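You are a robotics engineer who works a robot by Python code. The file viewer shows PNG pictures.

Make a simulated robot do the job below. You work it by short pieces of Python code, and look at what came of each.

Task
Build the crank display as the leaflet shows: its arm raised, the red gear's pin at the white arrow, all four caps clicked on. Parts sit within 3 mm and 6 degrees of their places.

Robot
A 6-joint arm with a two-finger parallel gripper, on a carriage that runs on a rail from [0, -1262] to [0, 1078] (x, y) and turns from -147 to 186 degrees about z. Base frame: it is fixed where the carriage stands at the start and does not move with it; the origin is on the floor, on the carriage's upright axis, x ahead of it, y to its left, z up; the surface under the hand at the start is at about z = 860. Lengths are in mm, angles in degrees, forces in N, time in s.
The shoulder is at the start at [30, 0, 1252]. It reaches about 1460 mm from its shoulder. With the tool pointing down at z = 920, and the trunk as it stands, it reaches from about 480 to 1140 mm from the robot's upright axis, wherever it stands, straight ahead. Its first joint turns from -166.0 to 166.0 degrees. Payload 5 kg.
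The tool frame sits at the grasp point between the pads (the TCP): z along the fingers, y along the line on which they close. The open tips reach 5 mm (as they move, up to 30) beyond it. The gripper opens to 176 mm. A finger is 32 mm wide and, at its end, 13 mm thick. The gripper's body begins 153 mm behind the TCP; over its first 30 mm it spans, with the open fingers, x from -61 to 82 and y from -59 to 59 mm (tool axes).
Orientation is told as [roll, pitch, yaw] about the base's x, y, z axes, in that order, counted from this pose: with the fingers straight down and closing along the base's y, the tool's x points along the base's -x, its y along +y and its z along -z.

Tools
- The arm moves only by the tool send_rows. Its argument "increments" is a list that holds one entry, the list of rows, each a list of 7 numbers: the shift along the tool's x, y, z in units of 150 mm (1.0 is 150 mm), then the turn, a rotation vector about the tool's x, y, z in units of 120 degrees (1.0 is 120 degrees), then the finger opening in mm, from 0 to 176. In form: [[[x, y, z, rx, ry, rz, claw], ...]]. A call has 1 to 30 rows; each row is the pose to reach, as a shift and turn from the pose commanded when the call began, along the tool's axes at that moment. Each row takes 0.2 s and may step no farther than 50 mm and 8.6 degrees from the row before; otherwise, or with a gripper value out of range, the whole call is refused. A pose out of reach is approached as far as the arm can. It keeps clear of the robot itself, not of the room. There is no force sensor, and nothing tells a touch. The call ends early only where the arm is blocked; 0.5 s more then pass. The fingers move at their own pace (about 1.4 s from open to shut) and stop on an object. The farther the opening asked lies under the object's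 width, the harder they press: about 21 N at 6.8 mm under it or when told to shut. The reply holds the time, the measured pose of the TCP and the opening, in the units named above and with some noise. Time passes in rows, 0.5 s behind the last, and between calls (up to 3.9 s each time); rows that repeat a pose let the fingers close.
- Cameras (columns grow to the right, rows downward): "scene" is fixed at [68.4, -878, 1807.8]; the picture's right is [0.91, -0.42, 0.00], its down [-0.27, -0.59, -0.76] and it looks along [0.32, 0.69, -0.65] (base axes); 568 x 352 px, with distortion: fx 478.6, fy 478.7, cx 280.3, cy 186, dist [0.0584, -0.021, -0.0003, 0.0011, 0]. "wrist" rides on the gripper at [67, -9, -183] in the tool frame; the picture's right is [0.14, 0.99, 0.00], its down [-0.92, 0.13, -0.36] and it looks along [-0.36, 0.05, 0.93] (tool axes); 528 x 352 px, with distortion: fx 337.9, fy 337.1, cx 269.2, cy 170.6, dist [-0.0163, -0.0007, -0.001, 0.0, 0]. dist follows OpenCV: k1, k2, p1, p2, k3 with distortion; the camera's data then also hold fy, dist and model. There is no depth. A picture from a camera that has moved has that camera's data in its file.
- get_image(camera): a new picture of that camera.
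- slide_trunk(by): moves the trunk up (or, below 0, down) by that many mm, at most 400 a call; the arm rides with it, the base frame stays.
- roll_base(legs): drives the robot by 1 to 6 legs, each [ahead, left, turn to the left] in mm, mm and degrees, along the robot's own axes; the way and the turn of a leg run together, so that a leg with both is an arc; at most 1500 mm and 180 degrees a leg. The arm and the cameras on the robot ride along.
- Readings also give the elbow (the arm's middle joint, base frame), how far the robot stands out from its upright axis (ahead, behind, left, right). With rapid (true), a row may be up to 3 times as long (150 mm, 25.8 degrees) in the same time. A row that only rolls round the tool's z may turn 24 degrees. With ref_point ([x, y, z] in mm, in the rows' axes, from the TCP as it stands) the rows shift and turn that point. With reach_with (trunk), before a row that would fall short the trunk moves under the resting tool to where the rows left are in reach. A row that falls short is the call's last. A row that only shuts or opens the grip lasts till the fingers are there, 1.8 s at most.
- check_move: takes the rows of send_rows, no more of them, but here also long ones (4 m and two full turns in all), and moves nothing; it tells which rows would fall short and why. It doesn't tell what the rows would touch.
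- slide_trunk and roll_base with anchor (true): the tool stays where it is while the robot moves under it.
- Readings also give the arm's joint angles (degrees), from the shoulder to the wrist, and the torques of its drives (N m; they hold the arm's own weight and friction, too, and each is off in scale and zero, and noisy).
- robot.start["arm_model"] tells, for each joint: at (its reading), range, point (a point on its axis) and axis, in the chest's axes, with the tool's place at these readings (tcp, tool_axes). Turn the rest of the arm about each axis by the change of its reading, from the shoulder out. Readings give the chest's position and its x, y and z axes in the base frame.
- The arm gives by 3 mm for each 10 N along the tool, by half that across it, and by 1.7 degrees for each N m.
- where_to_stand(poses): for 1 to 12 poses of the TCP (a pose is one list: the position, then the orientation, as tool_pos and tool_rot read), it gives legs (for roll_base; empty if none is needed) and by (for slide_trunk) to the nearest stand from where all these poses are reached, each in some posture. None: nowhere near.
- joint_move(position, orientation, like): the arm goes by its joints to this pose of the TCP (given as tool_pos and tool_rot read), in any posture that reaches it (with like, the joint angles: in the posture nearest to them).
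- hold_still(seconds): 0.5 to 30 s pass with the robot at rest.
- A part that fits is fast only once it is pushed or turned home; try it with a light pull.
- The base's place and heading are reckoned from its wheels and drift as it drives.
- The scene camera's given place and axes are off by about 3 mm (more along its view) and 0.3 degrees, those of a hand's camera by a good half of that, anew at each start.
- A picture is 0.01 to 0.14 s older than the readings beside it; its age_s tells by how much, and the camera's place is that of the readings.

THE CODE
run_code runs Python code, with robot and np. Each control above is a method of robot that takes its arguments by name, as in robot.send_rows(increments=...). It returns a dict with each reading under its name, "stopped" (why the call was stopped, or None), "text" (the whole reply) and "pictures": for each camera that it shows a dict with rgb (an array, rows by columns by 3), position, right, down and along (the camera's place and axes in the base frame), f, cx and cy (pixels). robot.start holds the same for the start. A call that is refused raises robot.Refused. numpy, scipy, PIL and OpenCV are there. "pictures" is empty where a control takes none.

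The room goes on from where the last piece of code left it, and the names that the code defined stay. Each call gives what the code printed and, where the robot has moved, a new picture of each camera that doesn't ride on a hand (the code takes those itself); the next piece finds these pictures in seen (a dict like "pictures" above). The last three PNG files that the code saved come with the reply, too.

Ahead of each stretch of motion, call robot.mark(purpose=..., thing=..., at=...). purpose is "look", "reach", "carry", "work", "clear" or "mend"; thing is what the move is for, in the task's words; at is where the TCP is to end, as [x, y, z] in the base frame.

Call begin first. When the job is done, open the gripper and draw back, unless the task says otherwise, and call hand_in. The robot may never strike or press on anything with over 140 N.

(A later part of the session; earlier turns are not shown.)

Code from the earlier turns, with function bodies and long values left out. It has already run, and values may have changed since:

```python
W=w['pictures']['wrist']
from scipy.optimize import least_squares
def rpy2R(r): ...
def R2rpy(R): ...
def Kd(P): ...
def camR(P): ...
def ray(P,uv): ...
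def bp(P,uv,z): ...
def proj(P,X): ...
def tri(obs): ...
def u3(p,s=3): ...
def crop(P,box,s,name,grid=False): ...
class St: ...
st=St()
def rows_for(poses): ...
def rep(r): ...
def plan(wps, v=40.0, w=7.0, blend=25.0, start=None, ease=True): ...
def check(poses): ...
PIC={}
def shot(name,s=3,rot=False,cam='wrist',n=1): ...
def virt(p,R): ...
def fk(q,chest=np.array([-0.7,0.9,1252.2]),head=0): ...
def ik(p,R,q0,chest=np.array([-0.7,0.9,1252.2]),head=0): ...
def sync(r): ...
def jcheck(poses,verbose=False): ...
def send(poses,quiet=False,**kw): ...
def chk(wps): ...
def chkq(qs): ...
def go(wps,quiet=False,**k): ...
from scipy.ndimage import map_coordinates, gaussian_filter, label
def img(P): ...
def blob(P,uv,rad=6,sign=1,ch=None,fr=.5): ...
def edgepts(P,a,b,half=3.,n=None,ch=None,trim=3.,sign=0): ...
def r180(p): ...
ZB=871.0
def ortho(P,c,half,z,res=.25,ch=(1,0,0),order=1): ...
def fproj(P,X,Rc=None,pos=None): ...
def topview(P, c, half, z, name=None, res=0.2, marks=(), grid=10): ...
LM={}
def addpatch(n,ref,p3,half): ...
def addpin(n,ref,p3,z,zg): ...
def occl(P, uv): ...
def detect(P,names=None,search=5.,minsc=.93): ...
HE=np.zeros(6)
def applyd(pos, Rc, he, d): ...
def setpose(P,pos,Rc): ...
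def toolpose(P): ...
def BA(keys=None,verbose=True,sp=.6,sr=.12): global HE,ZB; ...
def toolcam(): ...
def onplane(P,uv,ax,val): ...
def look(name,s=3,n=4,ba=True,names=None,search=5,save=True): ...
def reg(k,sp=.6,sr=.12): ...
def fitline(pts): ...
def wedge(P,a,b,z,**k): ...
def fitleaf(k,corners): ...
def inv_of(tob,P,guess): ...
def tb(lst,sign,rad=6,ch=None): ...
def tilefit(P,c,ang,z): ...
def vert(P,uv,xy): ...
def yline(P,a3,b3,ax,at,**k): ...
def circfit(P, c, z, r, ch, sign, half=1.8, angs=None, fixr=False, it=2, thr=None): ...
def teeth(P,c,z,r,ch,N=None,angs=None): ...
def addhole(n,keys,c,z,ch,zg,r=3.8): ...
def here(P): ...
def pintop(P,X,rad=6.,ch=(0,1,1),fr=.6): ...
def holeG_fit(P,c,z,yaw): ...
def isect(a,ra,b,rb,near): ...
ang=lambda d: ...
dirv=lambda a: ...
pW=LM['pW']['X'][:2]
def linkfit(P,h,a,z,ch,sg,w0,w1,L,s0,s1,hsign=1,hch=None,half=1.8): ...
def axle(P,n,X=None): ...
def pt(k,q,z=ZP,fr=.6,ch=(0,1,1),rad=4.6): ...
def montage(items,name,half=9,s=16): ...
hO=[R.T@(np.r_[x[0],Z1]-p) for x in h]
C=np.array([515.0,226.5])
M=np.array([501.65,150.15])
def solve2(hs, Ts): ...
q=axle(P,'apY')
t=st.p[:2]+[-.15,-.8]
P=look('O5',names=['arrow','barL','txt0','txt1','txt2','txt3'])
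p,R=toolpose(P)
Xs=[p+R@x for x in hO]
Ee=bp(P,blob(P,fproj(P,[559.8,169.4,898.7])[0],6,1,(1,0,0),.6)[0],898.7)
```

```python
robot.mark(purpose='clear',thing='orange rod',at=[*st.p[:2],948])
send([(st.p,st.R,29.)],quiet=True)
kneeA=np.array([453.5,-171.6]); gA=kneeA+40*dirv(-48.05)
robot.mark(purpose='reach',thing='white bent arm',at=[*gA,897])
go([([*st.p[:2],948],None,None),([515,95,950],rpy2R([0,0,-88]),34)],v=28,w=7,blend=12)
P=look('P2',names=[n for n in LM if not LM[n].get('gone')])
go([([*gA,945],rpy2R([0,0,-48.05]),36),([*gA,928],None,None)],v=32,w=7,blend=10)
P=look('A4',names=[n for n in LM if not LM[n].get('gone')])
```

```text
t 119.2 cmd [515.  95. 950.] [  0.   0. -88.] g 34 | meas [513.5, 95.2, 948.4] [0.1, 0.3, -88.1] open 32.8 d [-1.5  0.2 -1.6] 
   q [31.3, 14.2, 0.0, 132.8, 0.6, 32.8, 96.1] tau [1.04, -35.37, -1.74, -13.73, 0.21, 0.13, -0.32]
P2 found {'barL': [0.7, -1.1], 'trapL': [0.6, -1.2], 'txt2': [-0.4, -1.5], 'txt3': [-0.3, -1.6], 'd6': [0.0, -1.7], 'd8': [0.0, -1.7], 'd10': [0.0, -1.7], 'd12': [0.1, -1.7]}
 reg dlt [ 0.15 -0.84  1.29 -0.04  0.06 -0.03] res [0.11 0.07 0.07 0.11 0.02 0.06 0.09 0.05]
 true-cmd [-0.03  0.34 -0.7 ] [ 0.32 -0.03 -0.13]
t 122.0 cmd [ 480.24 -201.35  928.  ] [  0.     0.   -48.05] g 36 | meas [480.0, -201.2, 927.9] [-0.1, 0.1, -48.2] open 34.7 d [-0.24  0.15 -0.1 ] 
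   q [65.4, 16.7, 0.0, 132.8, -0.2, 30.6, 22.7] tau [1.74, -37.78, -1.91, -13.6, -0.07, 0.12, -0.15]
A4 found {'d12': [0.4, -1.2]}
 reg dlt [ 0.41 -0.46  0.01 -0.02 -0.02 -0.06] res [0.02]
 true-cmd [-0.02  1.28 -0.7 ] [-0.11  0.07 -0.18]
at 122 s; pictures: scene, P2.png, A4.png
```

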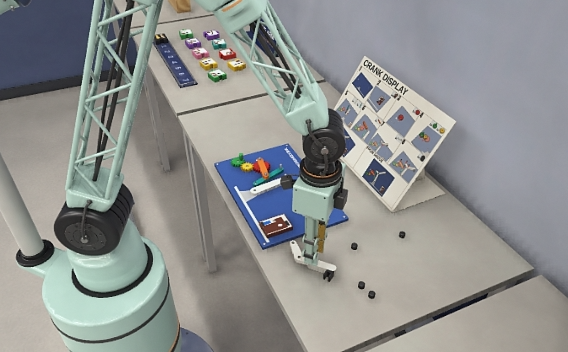

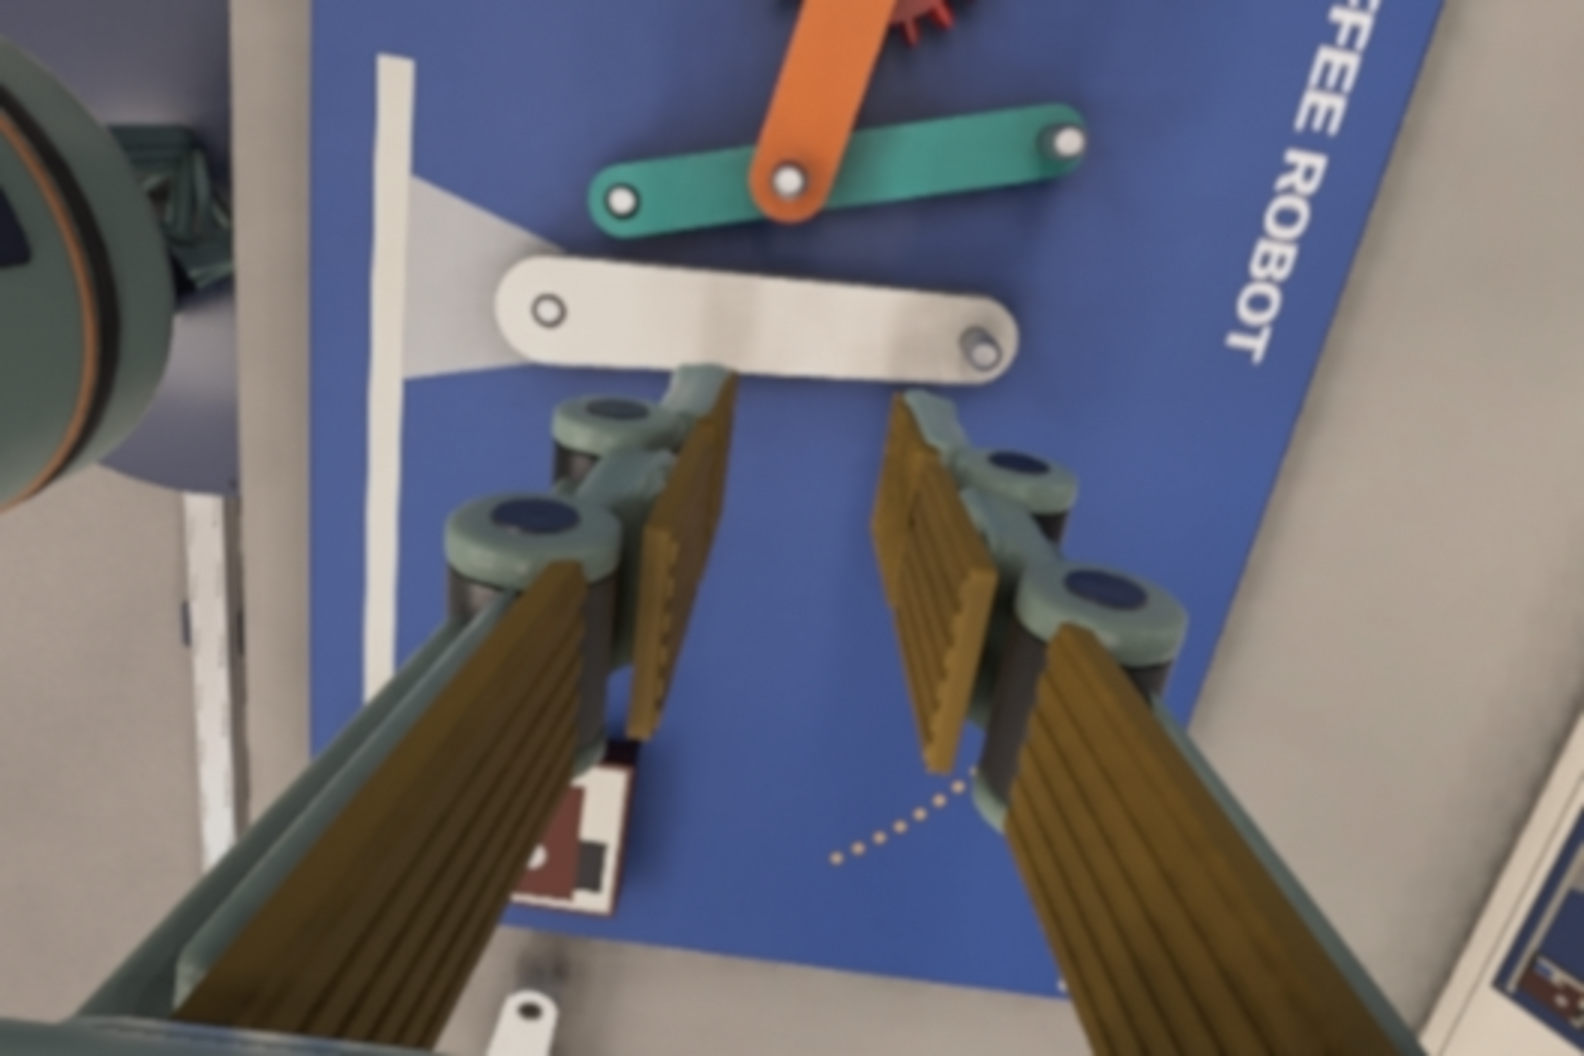

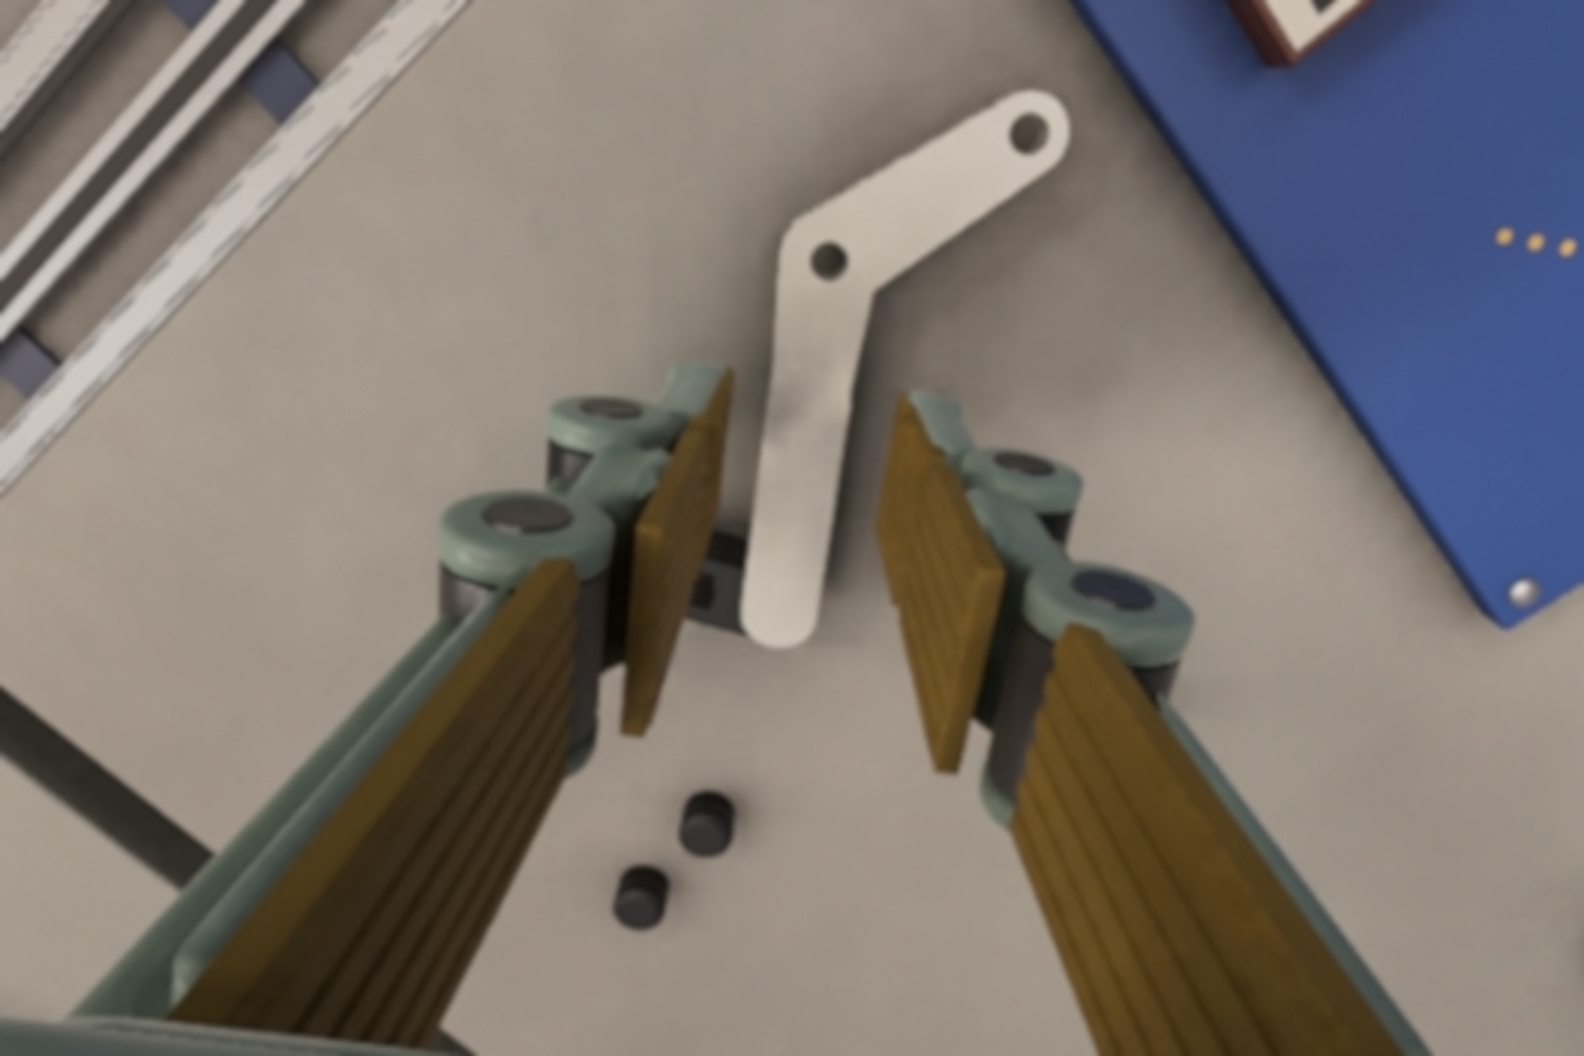

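```python
P=PIC['P2']; Z2=ZB+10
print('E',pt('P2',(1068,141),898.6,ch=(1,0,0)),circfit(P,(560.3,168),Z2,8,(0,1,-1),-1,angs=17.5+np.arange(40,100,4.)))
print('M',pt('P2',(788,180),898.6,ch=(0,0,1)))
print('K',pt('P2',(985,355),898.6,ch=(1,1,1),rad=3.8),circfit(P,(553.2,119),Z2,10.6,(1,0,0),-1,angs=5.7+np.arange(-85,86,5.)))
print('W hole',circfit(P,pW,Z2,13.3,(1,0,0),-1,angs=185.7+np.arange(-85,86,5.)), 'axles',[axle(P,n)-fproj(P,LM[n]['X'])[0] for n in ('apT','apW') if axle(P,n) is not None])
for z in (879,881,883):
    print(z,[circfit(PIC[k],(453.5,-171),z,4,(1,1,1),1,half=1.8,it=4)[0] for k in ('A4','T3','T4')],[ (lambda a,b:(b,round(np.linalg.norm(a-b),2)))(circfit(PIC[k],(453.5,-171),z,4,(1,1,1),1,half=1.8,it=4)[0],circfit(PIC[k],bp(PIC[k],u3(q),z),z,4,(1,1,1),1,half=1.2,it=4)[0]) for k,q in (('A4',(1029,133)),('P2',(530,1011)))])
montage([('P2',np.r_[560.3,168,898.6]),('P2',np.r_[502.1,149.4,898.6]),('P2',np.r_[553.2,119,898.6])],'a.png',half=13,s=12)
```

```text
E [560.35 167.98 898.6 ] (array([560.12, 166.1 ]), 9.89, 0.03)
M [501.76 149.49 898.6 ]
K [553.27 119.34 898.6 ] (array([553.12, 119.17]), 10.81, 0.05)
W hole (array([448.93, 108.58]), 13.27, 0.15) axles [array([-0.15,  0.11]), array([-0.31,  0.18])]
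879 [array([ 454.18, -171.55]), array([ 454.45, -172.55]), array([ 454.57, -172.65])] [(array([ 461.21, -121.72]), np.float64(50.32)), (array([ 460.31, -124.19]), np.float64(47.43))]
881 [array([ 453.97, -171.41]), array([ 453.75, -171.45]), array([ 453.83, -171.51])] [(array([ 460.94, -122.02]), np.float64(49.88)), (array([ 460.65, -121.94]), np.float64(49.6))]
883 [array([ 453.75, -171.28]), array([ 453.06, -170.35]), array([ 453.1 , -170.37])] [(array([ 460.66, -122.32]), np.float64(49.45)), (array([ 461.  , -119.69]), np.float64(53.05))]
at 122 s; pictures: a.png
```

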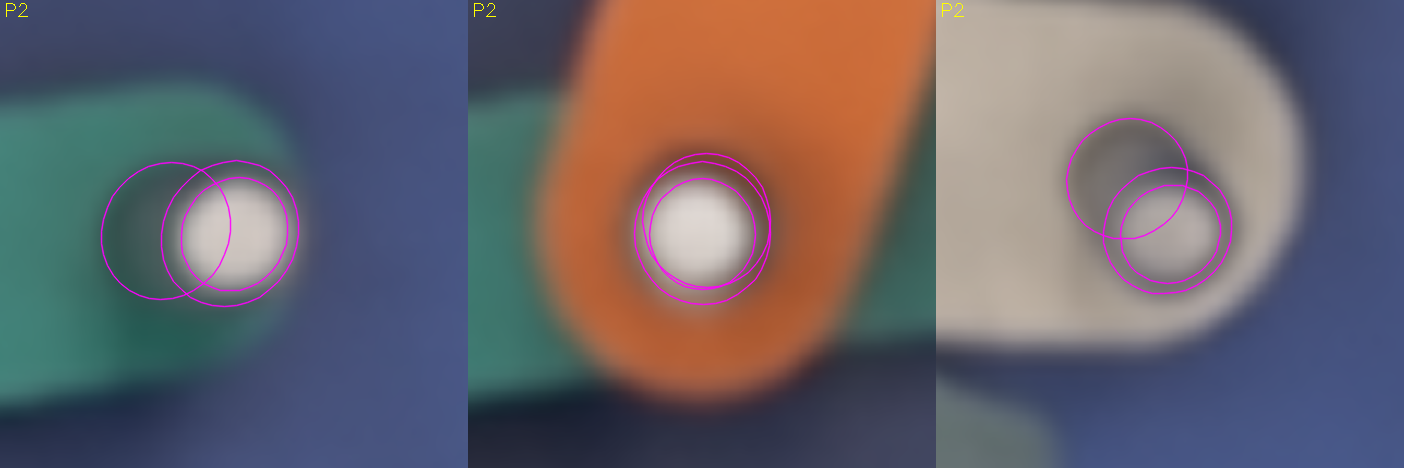

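```python
E=np.array([560.35,168.0]); K=np.array([553.2,119.15]); ZA=880.8
P=PIC['A4']; kn_=np.array([453.98,-171.42]); f=linkfit(P,kn_,-48.05,ZA,(1,1,1),1,19,19,90,30,80,half=1.5); print(f)
t=st.p[:2]+kn_+40*dirv(f[5])-toolpose(P)[0][:2]-.1*dirv(42)
pl=plan([([*t,897.5],None,30)],v=12); pl+=[(pl[-1][0],st.R,10.)]
send(pl)
P=look('A5',save=False,names=['d12'])
p,R=toolpose(P); h=[circfit(P,x,ZA,4,(1,1,1),1,half=1.4,it=4) for x in (kn_,(460.95,-122))]; print(h,np.linalg.norm(h[0][0]-h[1][0]),p)
hA=[R.T@(np.r_[x[0],ZA]-p) for x in h]; print(hA)
assert 15<st.last['opening']<23
t,a=solve2(hA,[K,E]); print(t,a); t=t-[.2,.4]
zseat=ZB+20+hA[0][2]; print('seat',zseat)
robot.mark(purpose='carry',thing='white bent arm',at=[*t,zseat])
go([([*st.p[:2],942],None,None),([*t,942],rpy2R([0,0,a]),None),([*t,zseat+20],None,None)],v=28,w=7,blend=9)
P=look('A6',names=[n for n in LM if not LM[n].get('gone')])
p,R=toolpose(P); Xs=[p+R@x for x in hA]; print(p,Xs,[circfit(P,X,X[2],4,(1,1,1),1,half=1.2) for X in Xs]); print('errs',Xs[0][:2]-K,Xs[1][:2]-E)
```

```text
(array([ 453.99, -171.42]), (3.95, 0.06), 'edge angle', -48.26, 'via mid', -48.01, 'edges', [-48.11, -48.41], 'width', np.float64(19.43))
t 123.9 cmd [ 480.69 -202.5   897.5 ] [  0.     0.   -48.05] g 10.0 | meas [480.1, -201.1, 898.0] [-0.2, 0.1, -48.2] open 19.2 d [-0.59  1.4   0.5 ] 
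   q [65.5, 19.4, 0.0, 134.0, -0.4, 26.8, 22.9] tau [0.26, -38.48, -1.08, -12.0, -0.22, 0.14, -0.11]
A5 found {}
 true-cmd [-0.08  1.12  0.15] [-0.13  0.18 -0.15]
[(array([ 453.64, -171.41]), 4.02, 0.08), (array([ 460.65, -121.91]), 4.05, 0.03)] 50.00175442467966 [ 480.6  -201.37  897.65]
[array([40.3 , -0.07, 16.86]), array([72.54, 38.15, 16.72])]
[579.92  88.71] -48.47117913306408
seat 909.3251182546384
t 127.5 cmd [579.72  88.31 929.33] [  0.     0.   -48.47] g 10.0 | meas [578.6, 89.6, 929.7] [-0.1, 0.0, -48.2] open 19.2 d [-1.12  1.29  0.37] 
   q [32.6, 19.9, 0.0, 126.6, -0.1, 33.6, 55.4] tau [1.71, -42.03, -1.79, -13.76, -0.17, 0.03, -0.03]
A6 found {'txt1': [-0.5, -1.3], 'txt2': [-0.4, -1.2], 'txt3': [-0.2, -1.2], 'd8': [-0.4, -1.4], 'd10': [0.1, -1.0], 'd12': [0.1, -1.0]}
 reg dlt [ 0.64 -0.33  0.54 -0.02 -0.03 -0.03] res [0.04 0.07 0.12 0.5  0.1  0.18]
 true-cmd [-0.3   0.81 -0.81] [-0.13  0.11  0.3 ]
[579.43  89.12 928.51] [array([552.47, 119.07, 911.64]), array([559.45, 168.58, 911.65])] [(array([552.43, 119.09]), 4.09, 0.12), (array([559.53, 168.48]), 4.07, 0.06)]
errs [-0.73 -0.08] [-0.9   0.58]
at 128 s; pictures: scene, A6.png
```

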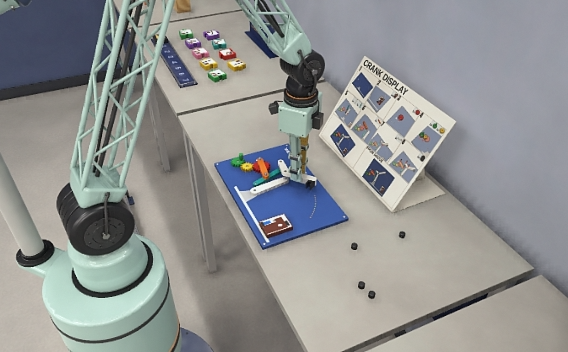

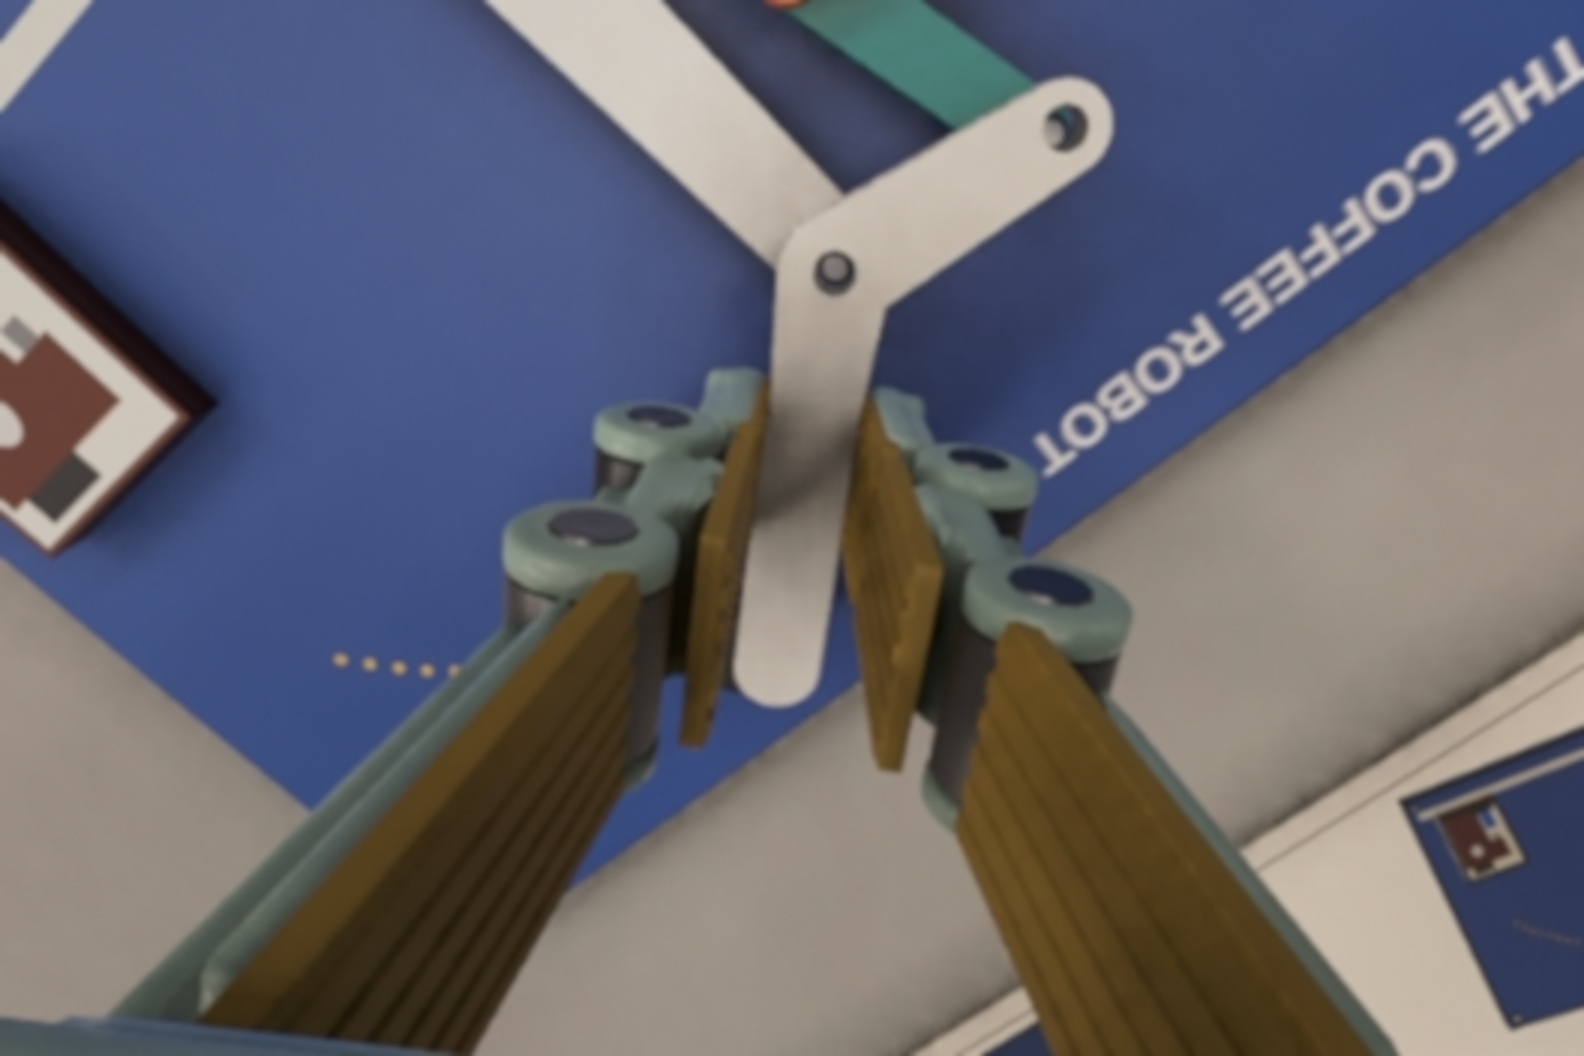

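```python
t=st.p[:2]+[.6,-.3]
go([([*t,927.3],None,None),([*t,920.5],None,None)],v=4,blend=1)
P=look('A7',names=['txt1','txt2','txt3','d10','d12'])
p,R=toolpose(P); Xs=[p+R@x for x in hA]; print(p,Xs); print('errs',Xs[0][:2]-K,Xs[1][:2]-E)
```

```text
t 128.8 cmd [580.32  88.01 920.5 ] [  0.     0.   -48.47] g 10.0 | meas [579.9, 87.6, 920.9] [-0.2, 0.0, -48.2] open 19.2 d [-0.42 -0.41  0.4 ] 
   q [32.7, 20.7, 0.0, 126.9, -0.2, 32.6, 55.4] tau [0.73, -42.74, -1.67, -14.28, -0.25, 0.17, 0.02]
A7 found {'txt1': [-0.4, -0.9], 'txt2': [-0.6, -0.8], 'txt3': [-0.5, -0.7], 'd10': [-1.0, -0.5], 'd12': [-1.1, -0.7]}
 reg dlt [ 0.83 -0.   -0.25  0.02 -0.02  0.03] res [0.05 0.09 0.08 0.08 0.1 ]
 true-cmd [ 0.19  0.18 -0.72] [-0.15  0.1   0.27]
[580.51  88.19 919.78] [array([553.58, 118.15, 902.89]), array([560.59, 167.66, 902.89])]
errs [ 0.38 -1.  ] [ 0.24 -0.34]
at 129 s; pictures: scene, A7.png
```

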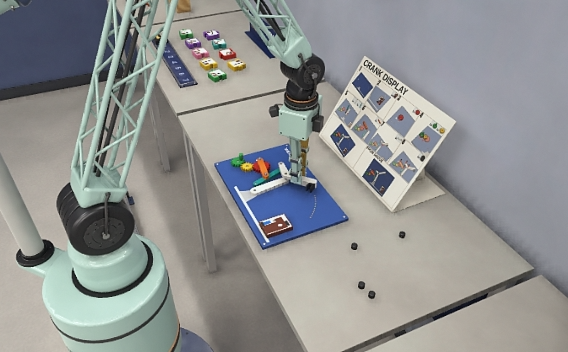

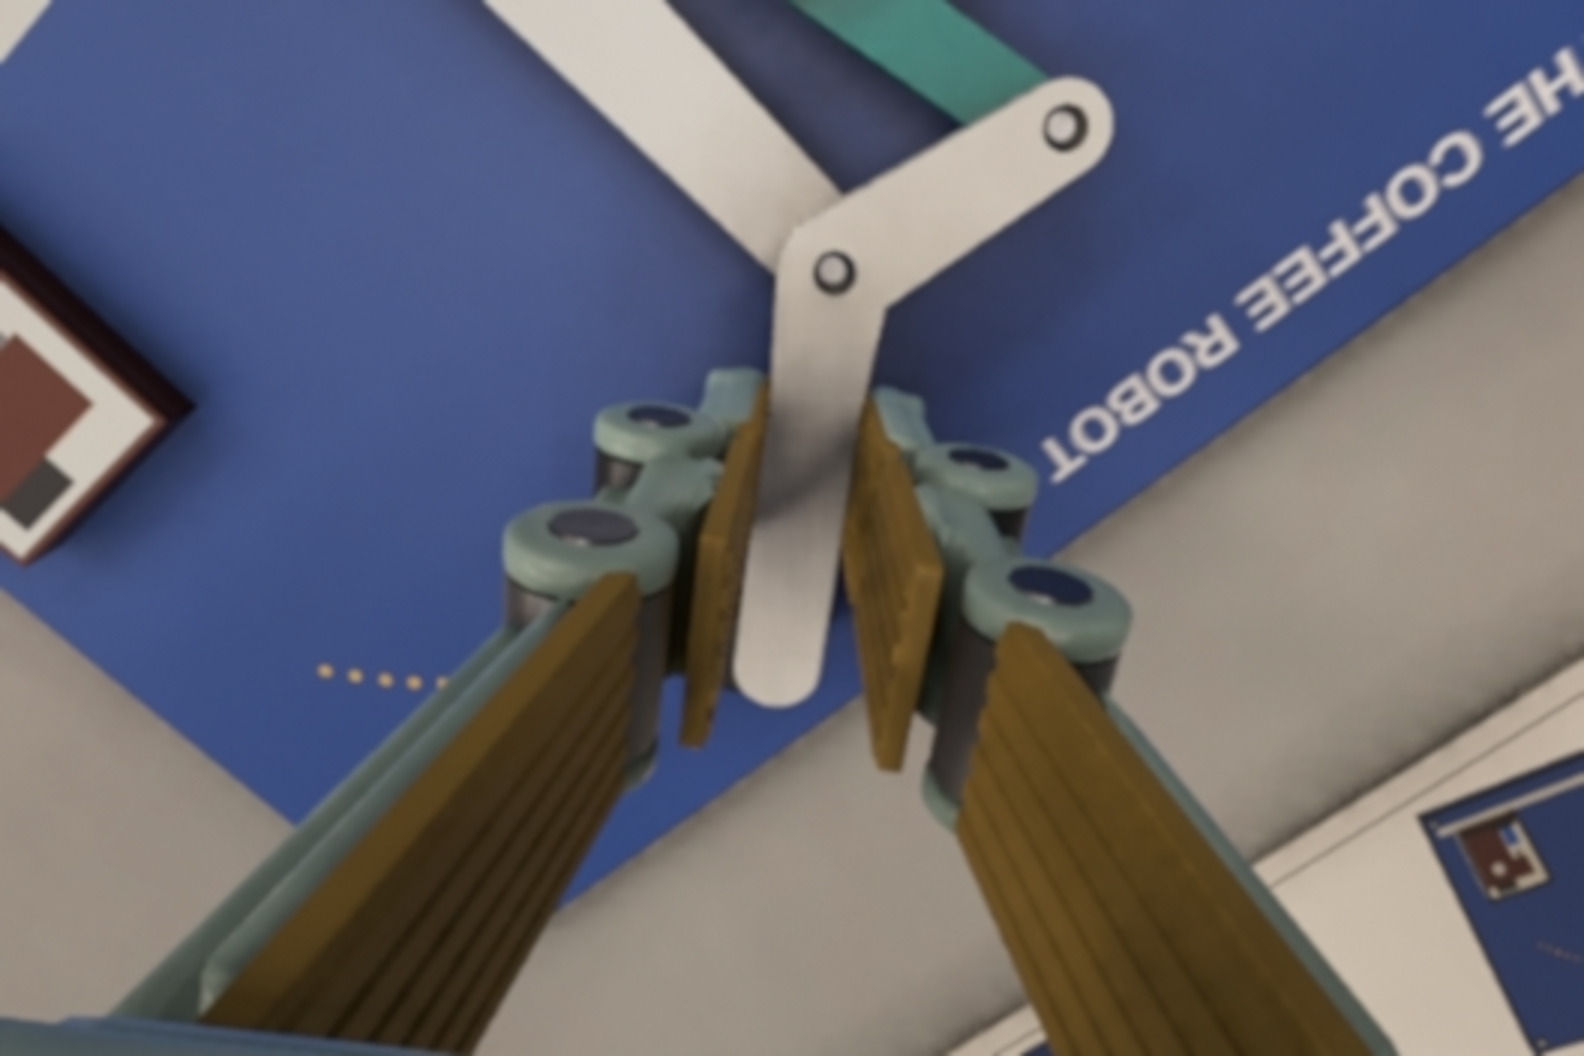

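```python
t=st.p[:2]+[-.4,1.1]
go([([*t,909.4],None,None)],v=4)
P=look('A8',names=['txt1','txt2','txt3','d10','d12'])
p,R=toolpose(P); Xs=[p+R@x for x in hA]; print(p,Xs)
capobs=dict(c1=[('B6',(1022,840)),('A1',(931,838)),('A2',(951,914)),('W0',(1177,419))],c2=[('B6',(1343,964)),('W0',(1082,656))],c3=[('A3',(696,890)),('T1',(1352,424)),('T2',(1472,465)),('A4',(705,832)),('W0',(974,287))],c4=[('A3',(622,968)),('T1',(1312,548)),('T2',(1421,606)),('A4',(639,905)),('W0',(903,293))])
setpose(W,*applyd(*W['raw'],HE,np.zeros(6)))
CAP={}
for n,l in capobs.items():
    X,e=tri([(PIC[k],u3(q)) for k,q in l]); CAP[n]=X; print(n,X,e)
crop(PIC['T2'],(445,130,515,220),11,'a.png'); crop(PIC['A3'],(185,270,255,340),12,'b.png')
```

```text
t 130.0 cmd [579.92  89.11 909.4 ] [  0.     0.   -48.47] g 10.0 | meas [578.4, 89.5, 911.1] [-0.2, 0.0, -48.2] open 19.2 d [-1.52  0.39  1.7 ] 
   q [32.5, 21.5, 0.0, 127.4, -0.2, 31.3, 55.6] tau [0.64, -40.06, -1.99, -13.09, -0.01, -0.14, -0.15]
A8 found {'txt1': [0.3, -0.4], 'txt2': [0.1, -0.2], 'txt3': [0.2, -0.3], 'd10': [-0.2, -0.1], 'd12': [-0.3, -0.2]}
 reg dlt [ 0.18 -0.18 -0.2   0.01 -0.01  0.01] res [0.04 0.1  0.09 0.05 0.07]
 true-cmd [-0.11  0.49  0.39] [-0.13  0.13  0.28]
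[579.81  89.61 909.79] [array([552.86, 119.56, 892.93]), array([559.87, 169.07, 892.94])]
c1 [ 607.   -188.84  869.44] [array([-0.17,  0.14]), array([-0.13, -0.67]), array([-0.38,  0.15]), array([0.12, 0.48])]
c2 [ 745.23 -204.93  870.05] [array([0.19, 0.06]), array([-0.03, -0.12])]
c3 [ 556.61 -303.25  871.1 ] [array([0.03, 0.8 ]), array([-1.12,  0.2 ]), array([-1.77, -1.33]), array([-0.1 ,  0.89]), array([0.43, 0.62])]
c4 [ 563.85 -336.74  870.79] [array([0.38, 0.53]), array([-0.76, -0.3 ]), array([-1.24, -0.58]), array([-0.19,  0.81]), array([0.23, 0.32])]
at 130 s; pictures: scene, A8.png, a.png, b.png
```

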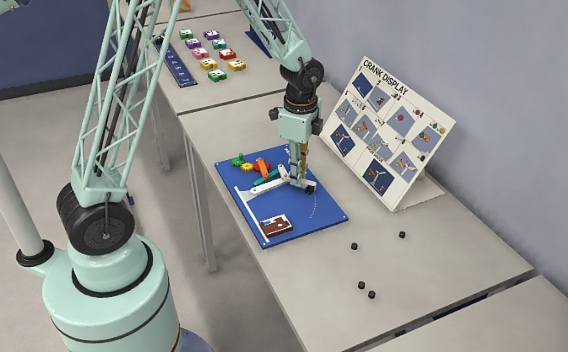

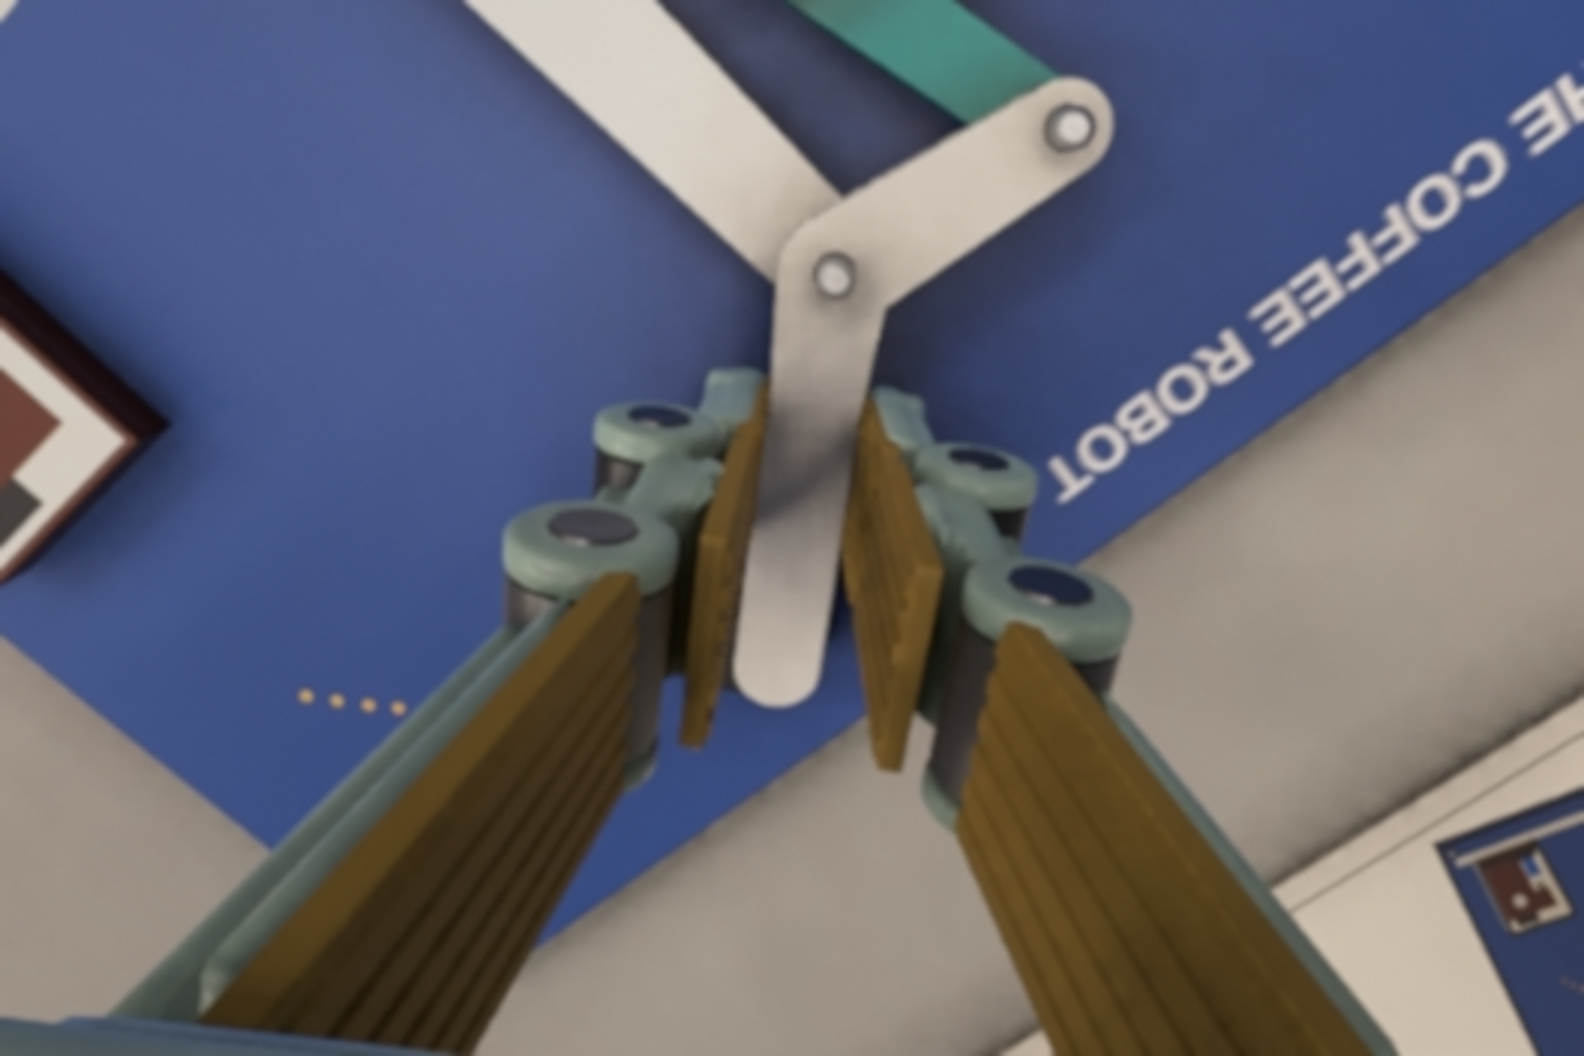

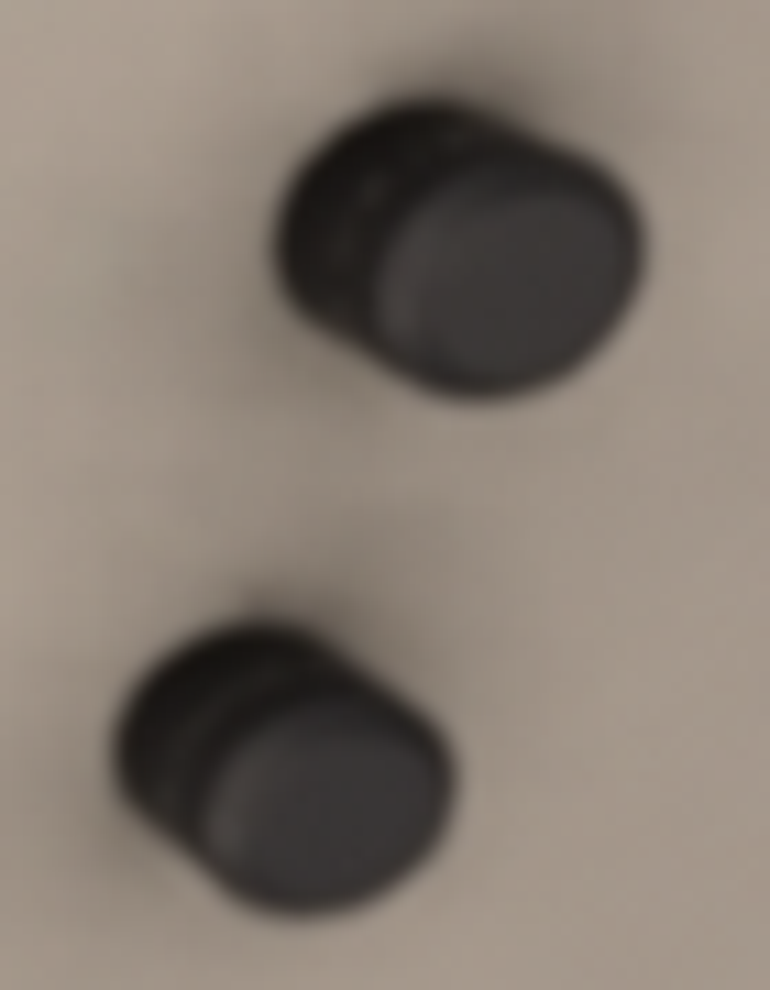

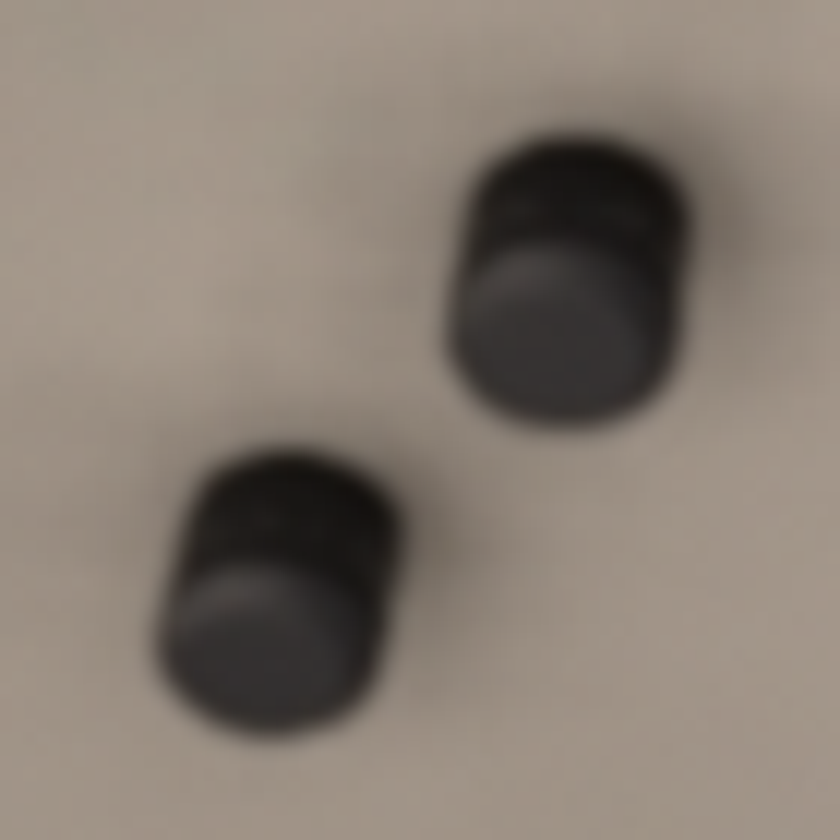

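```python
def capfit(P,c,z0,r=8.,h=12.,free=False,sel=None):
    # silhouette of an upright cylinder with a rounded top edge
    I=img(P).mean(2); a=np.radians(np.arange(0,360,5.)); dirs=np.c_[np.cos(a),np.sin(a)]
    def support(x):
        rr,hh=(x[2],x[3]) if free else (r,h)
        pts=np.vstack([np.c_[x[0]+q*np.cos(a),x[1]+q*np.sin(a),np.full(len(a),z0+z)] for q,z in ((rr,0),(rr,hh-1.5),(rr-.45,hh-.45),(rr-1.5,hh))]); uv=fproj(P,pts); S_=uv@dirs.T
        return S_.max(0),uv[S_.argmax(0)]
    x=np.array([*c[:2],r,h],float)
    for it in range(4):
        s,pp=support(x); g=np.arange(-3.5,3.51,.1) if it<2 else np.arange(-2,2.01,.1); XY=pp[:,None,:]+dirs[:,None,:]*g[None,:,None]
        A=map_coordinates(I,[XY[...,1],XY[...,0]],order=3); D=np.clip(np.gradient(A,axis=1),0,None); w=np.clip(D-.6*D.max(1,keepdims=True),0,None); off=(w*g).sum(1)/(w.sum(1)+1e-9); tgt=s+off
        ok=np.ones(len(a),bool) if sel is None else sel(np.degrees(a))
        so=least_squares(lambda y:np.r_[(support(y)[0]-tgt)[ok],(y[2]-r)*.01,(y[3]-h)*.01],x,loss='soft_l1',f_scale=.2); x=so.x
    return x if free else x[:2], round(float(np.std(so.fun)),2)
ZTAB=ZB-12
for n in CAP: print(n,[capfit(PIC[k],bp(PIC[k],u3(q),870),ZTAB,free=True) for k,q in capobs[n] if k!='W0'])
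robot.mark(purpose='clear',thing='white bent arm',at=[*st.p[:2],945])
send([(st.p,st.R,31.)],quiet=True)
RC=rpy2R([0,0,-55]); c=CAP['c1'][:2]
robot.mark(purpose='reach',thing='first cap',at=[*c,891])
go([([*st.p[:2],945],None,None),([*c,940],RC,30),([*c,918],None,None)],v=32,w=7,blend=12)
P=look('C1a',names=[]); print(capfit(P,c,ZTAB,free=True),toolpose(P)[0])
```

```text
c1 [(array([ 607.55, -188.87,    7.58,   11.48]), 0.09), (array([ 607.84, -189.05,    7.69,   11.34]), 0.07), (array([ 607.52, -188.74,    7.69,   11.64]), 0.12)]
c2 [(array([ 746.22, -206.05,    7.48,   11.74]), 0.09)]
c3 [(array([ 556.89, -303.84,    7.67,   11.7 ]), 0.08), (array([ 557.87, -303.37,    7.72,   11.89]), 0.04), (array([ 558.54, -303.67,    7.8 ,   11.67]), 0.06), (array([ 556.88, -303.34,    7.61,   11.81]), 0.09)]
c4 [(array([ 564.18, -337.54,    7.64,   11.62]), 0.1), (array([ 565.14, -337.2 ,    7.7 ,   11.82]), 0.07), (array([ 565.81, -337.41,    7.8 ,   11.65]), 0.07), (array([ 564.31, -337.14,    7.66,   11.51]), 0.08)]
t 133.9 cmd [ 607.   -188.84  918.  ] [  0.   0. -55.] g 30 | meas [605.5, -188.7, 916.9] [-0.1, -0.1, -54.9] open 30.6 d [-1.5   0.14 -1.1 ] 
   q [59.3, 24.4, 0.0, 120.1, -0.2, 35.5, 35.5] tau [1.01, -47.17, -1.53, -14.14, -0.19, 0.04, -0.15]
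C1a found {}
 true-cmd [ 0.09  0.7  -0.59] [-0.14  0.02  0.18]
(array([ 607.33, -188.29,    7.73,   12.35]), 0.1) [ 607.1  -188.14  917.41]
at 134 s; pictures: scene, C1a.png
```

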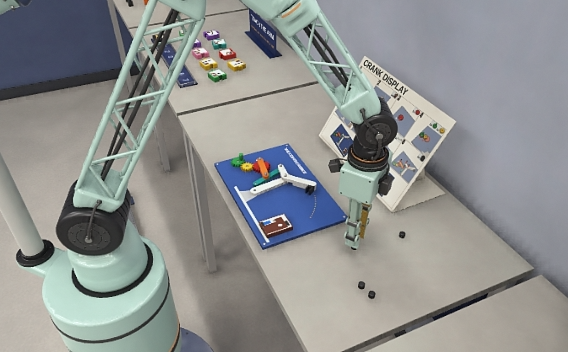

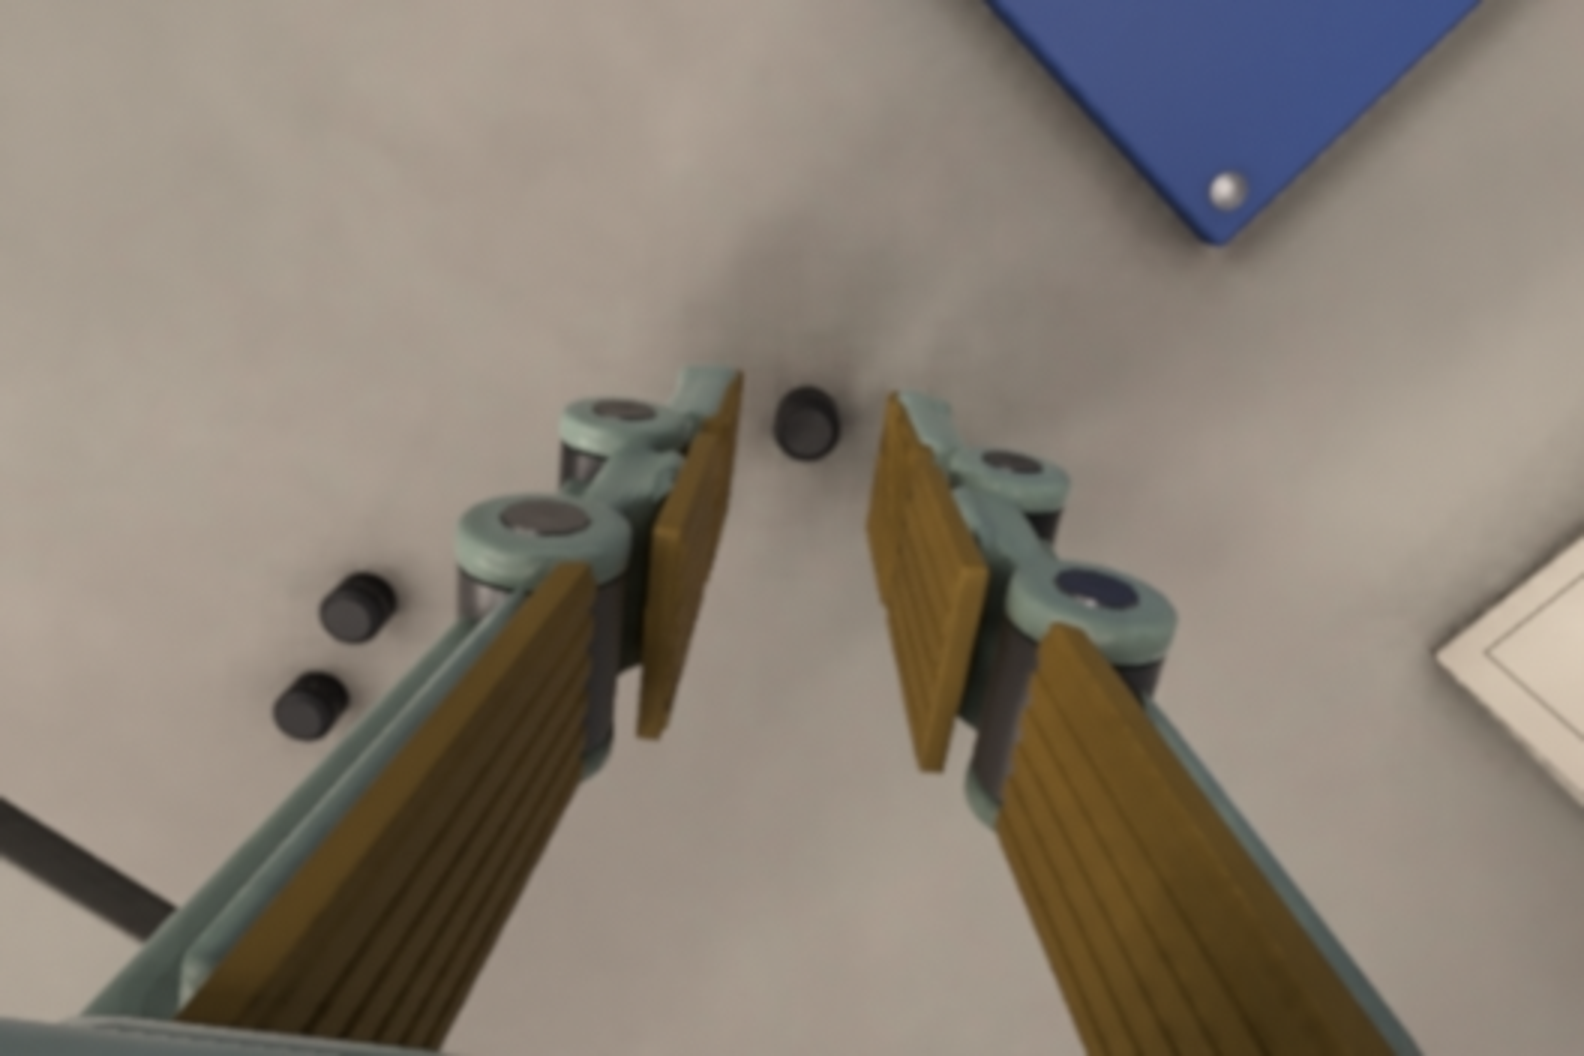

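```python
def capgrab(P,c,name):
    x,_=capfit(P,c,ZTAB,7.7,11.8); t=st.p[:2]+x-toolpose(P)[0][:2]
    pl=plan([([*t,892.2],None,25)],v=12); pl+=[(pl[-1][0],st.R,0.)]
    send(pl); P=look(name,names=[]); p,R=toolpose(P)
    up=ang(fproj(P,p+R@[10,0,25])[0]-fproj(P,p+R@[0,0,25])[0])
    x,e=capfit(P,x,ZTAB,7.7,11.8,sel=lambda a:np.abs(np.sin(np.radians(a-up)))<.72); hc=R.T@(np.r_[x,ZTAB]-p); print('cap in hand',hc,e,'opening',st.last['opening'])
    return P,hc
P,hc=capgrab(P,c,'C1b')
crop(P,(235,120,305,185),14,'a.png')
```

```text
t 135.5 cmd [ 607.3  -189.06  892.2 ] [  0.   0. -55.] g 0.0 | meas [606.8, -187.8, 891.9] [-0.2, 0.0, -54.9] open 16.0 d [-0.5   1.26 -0.3 ] 
   q [59.3, 26.3, 0.0, 120.9, -0.3, 32.9, 35.7] tau [1.87, -48.32, -1.03, -13.64, -0.19, 0.3, -0.1]
C1b found {}
 true-cmd [-0.36  1.26  0.26] [-0.07  0.13  0.05]
cap in hand [-0.02  0.08 31.99] 0.2 opening 16.0
at 136 s; pictures: scene, C1b.png, a.png
```

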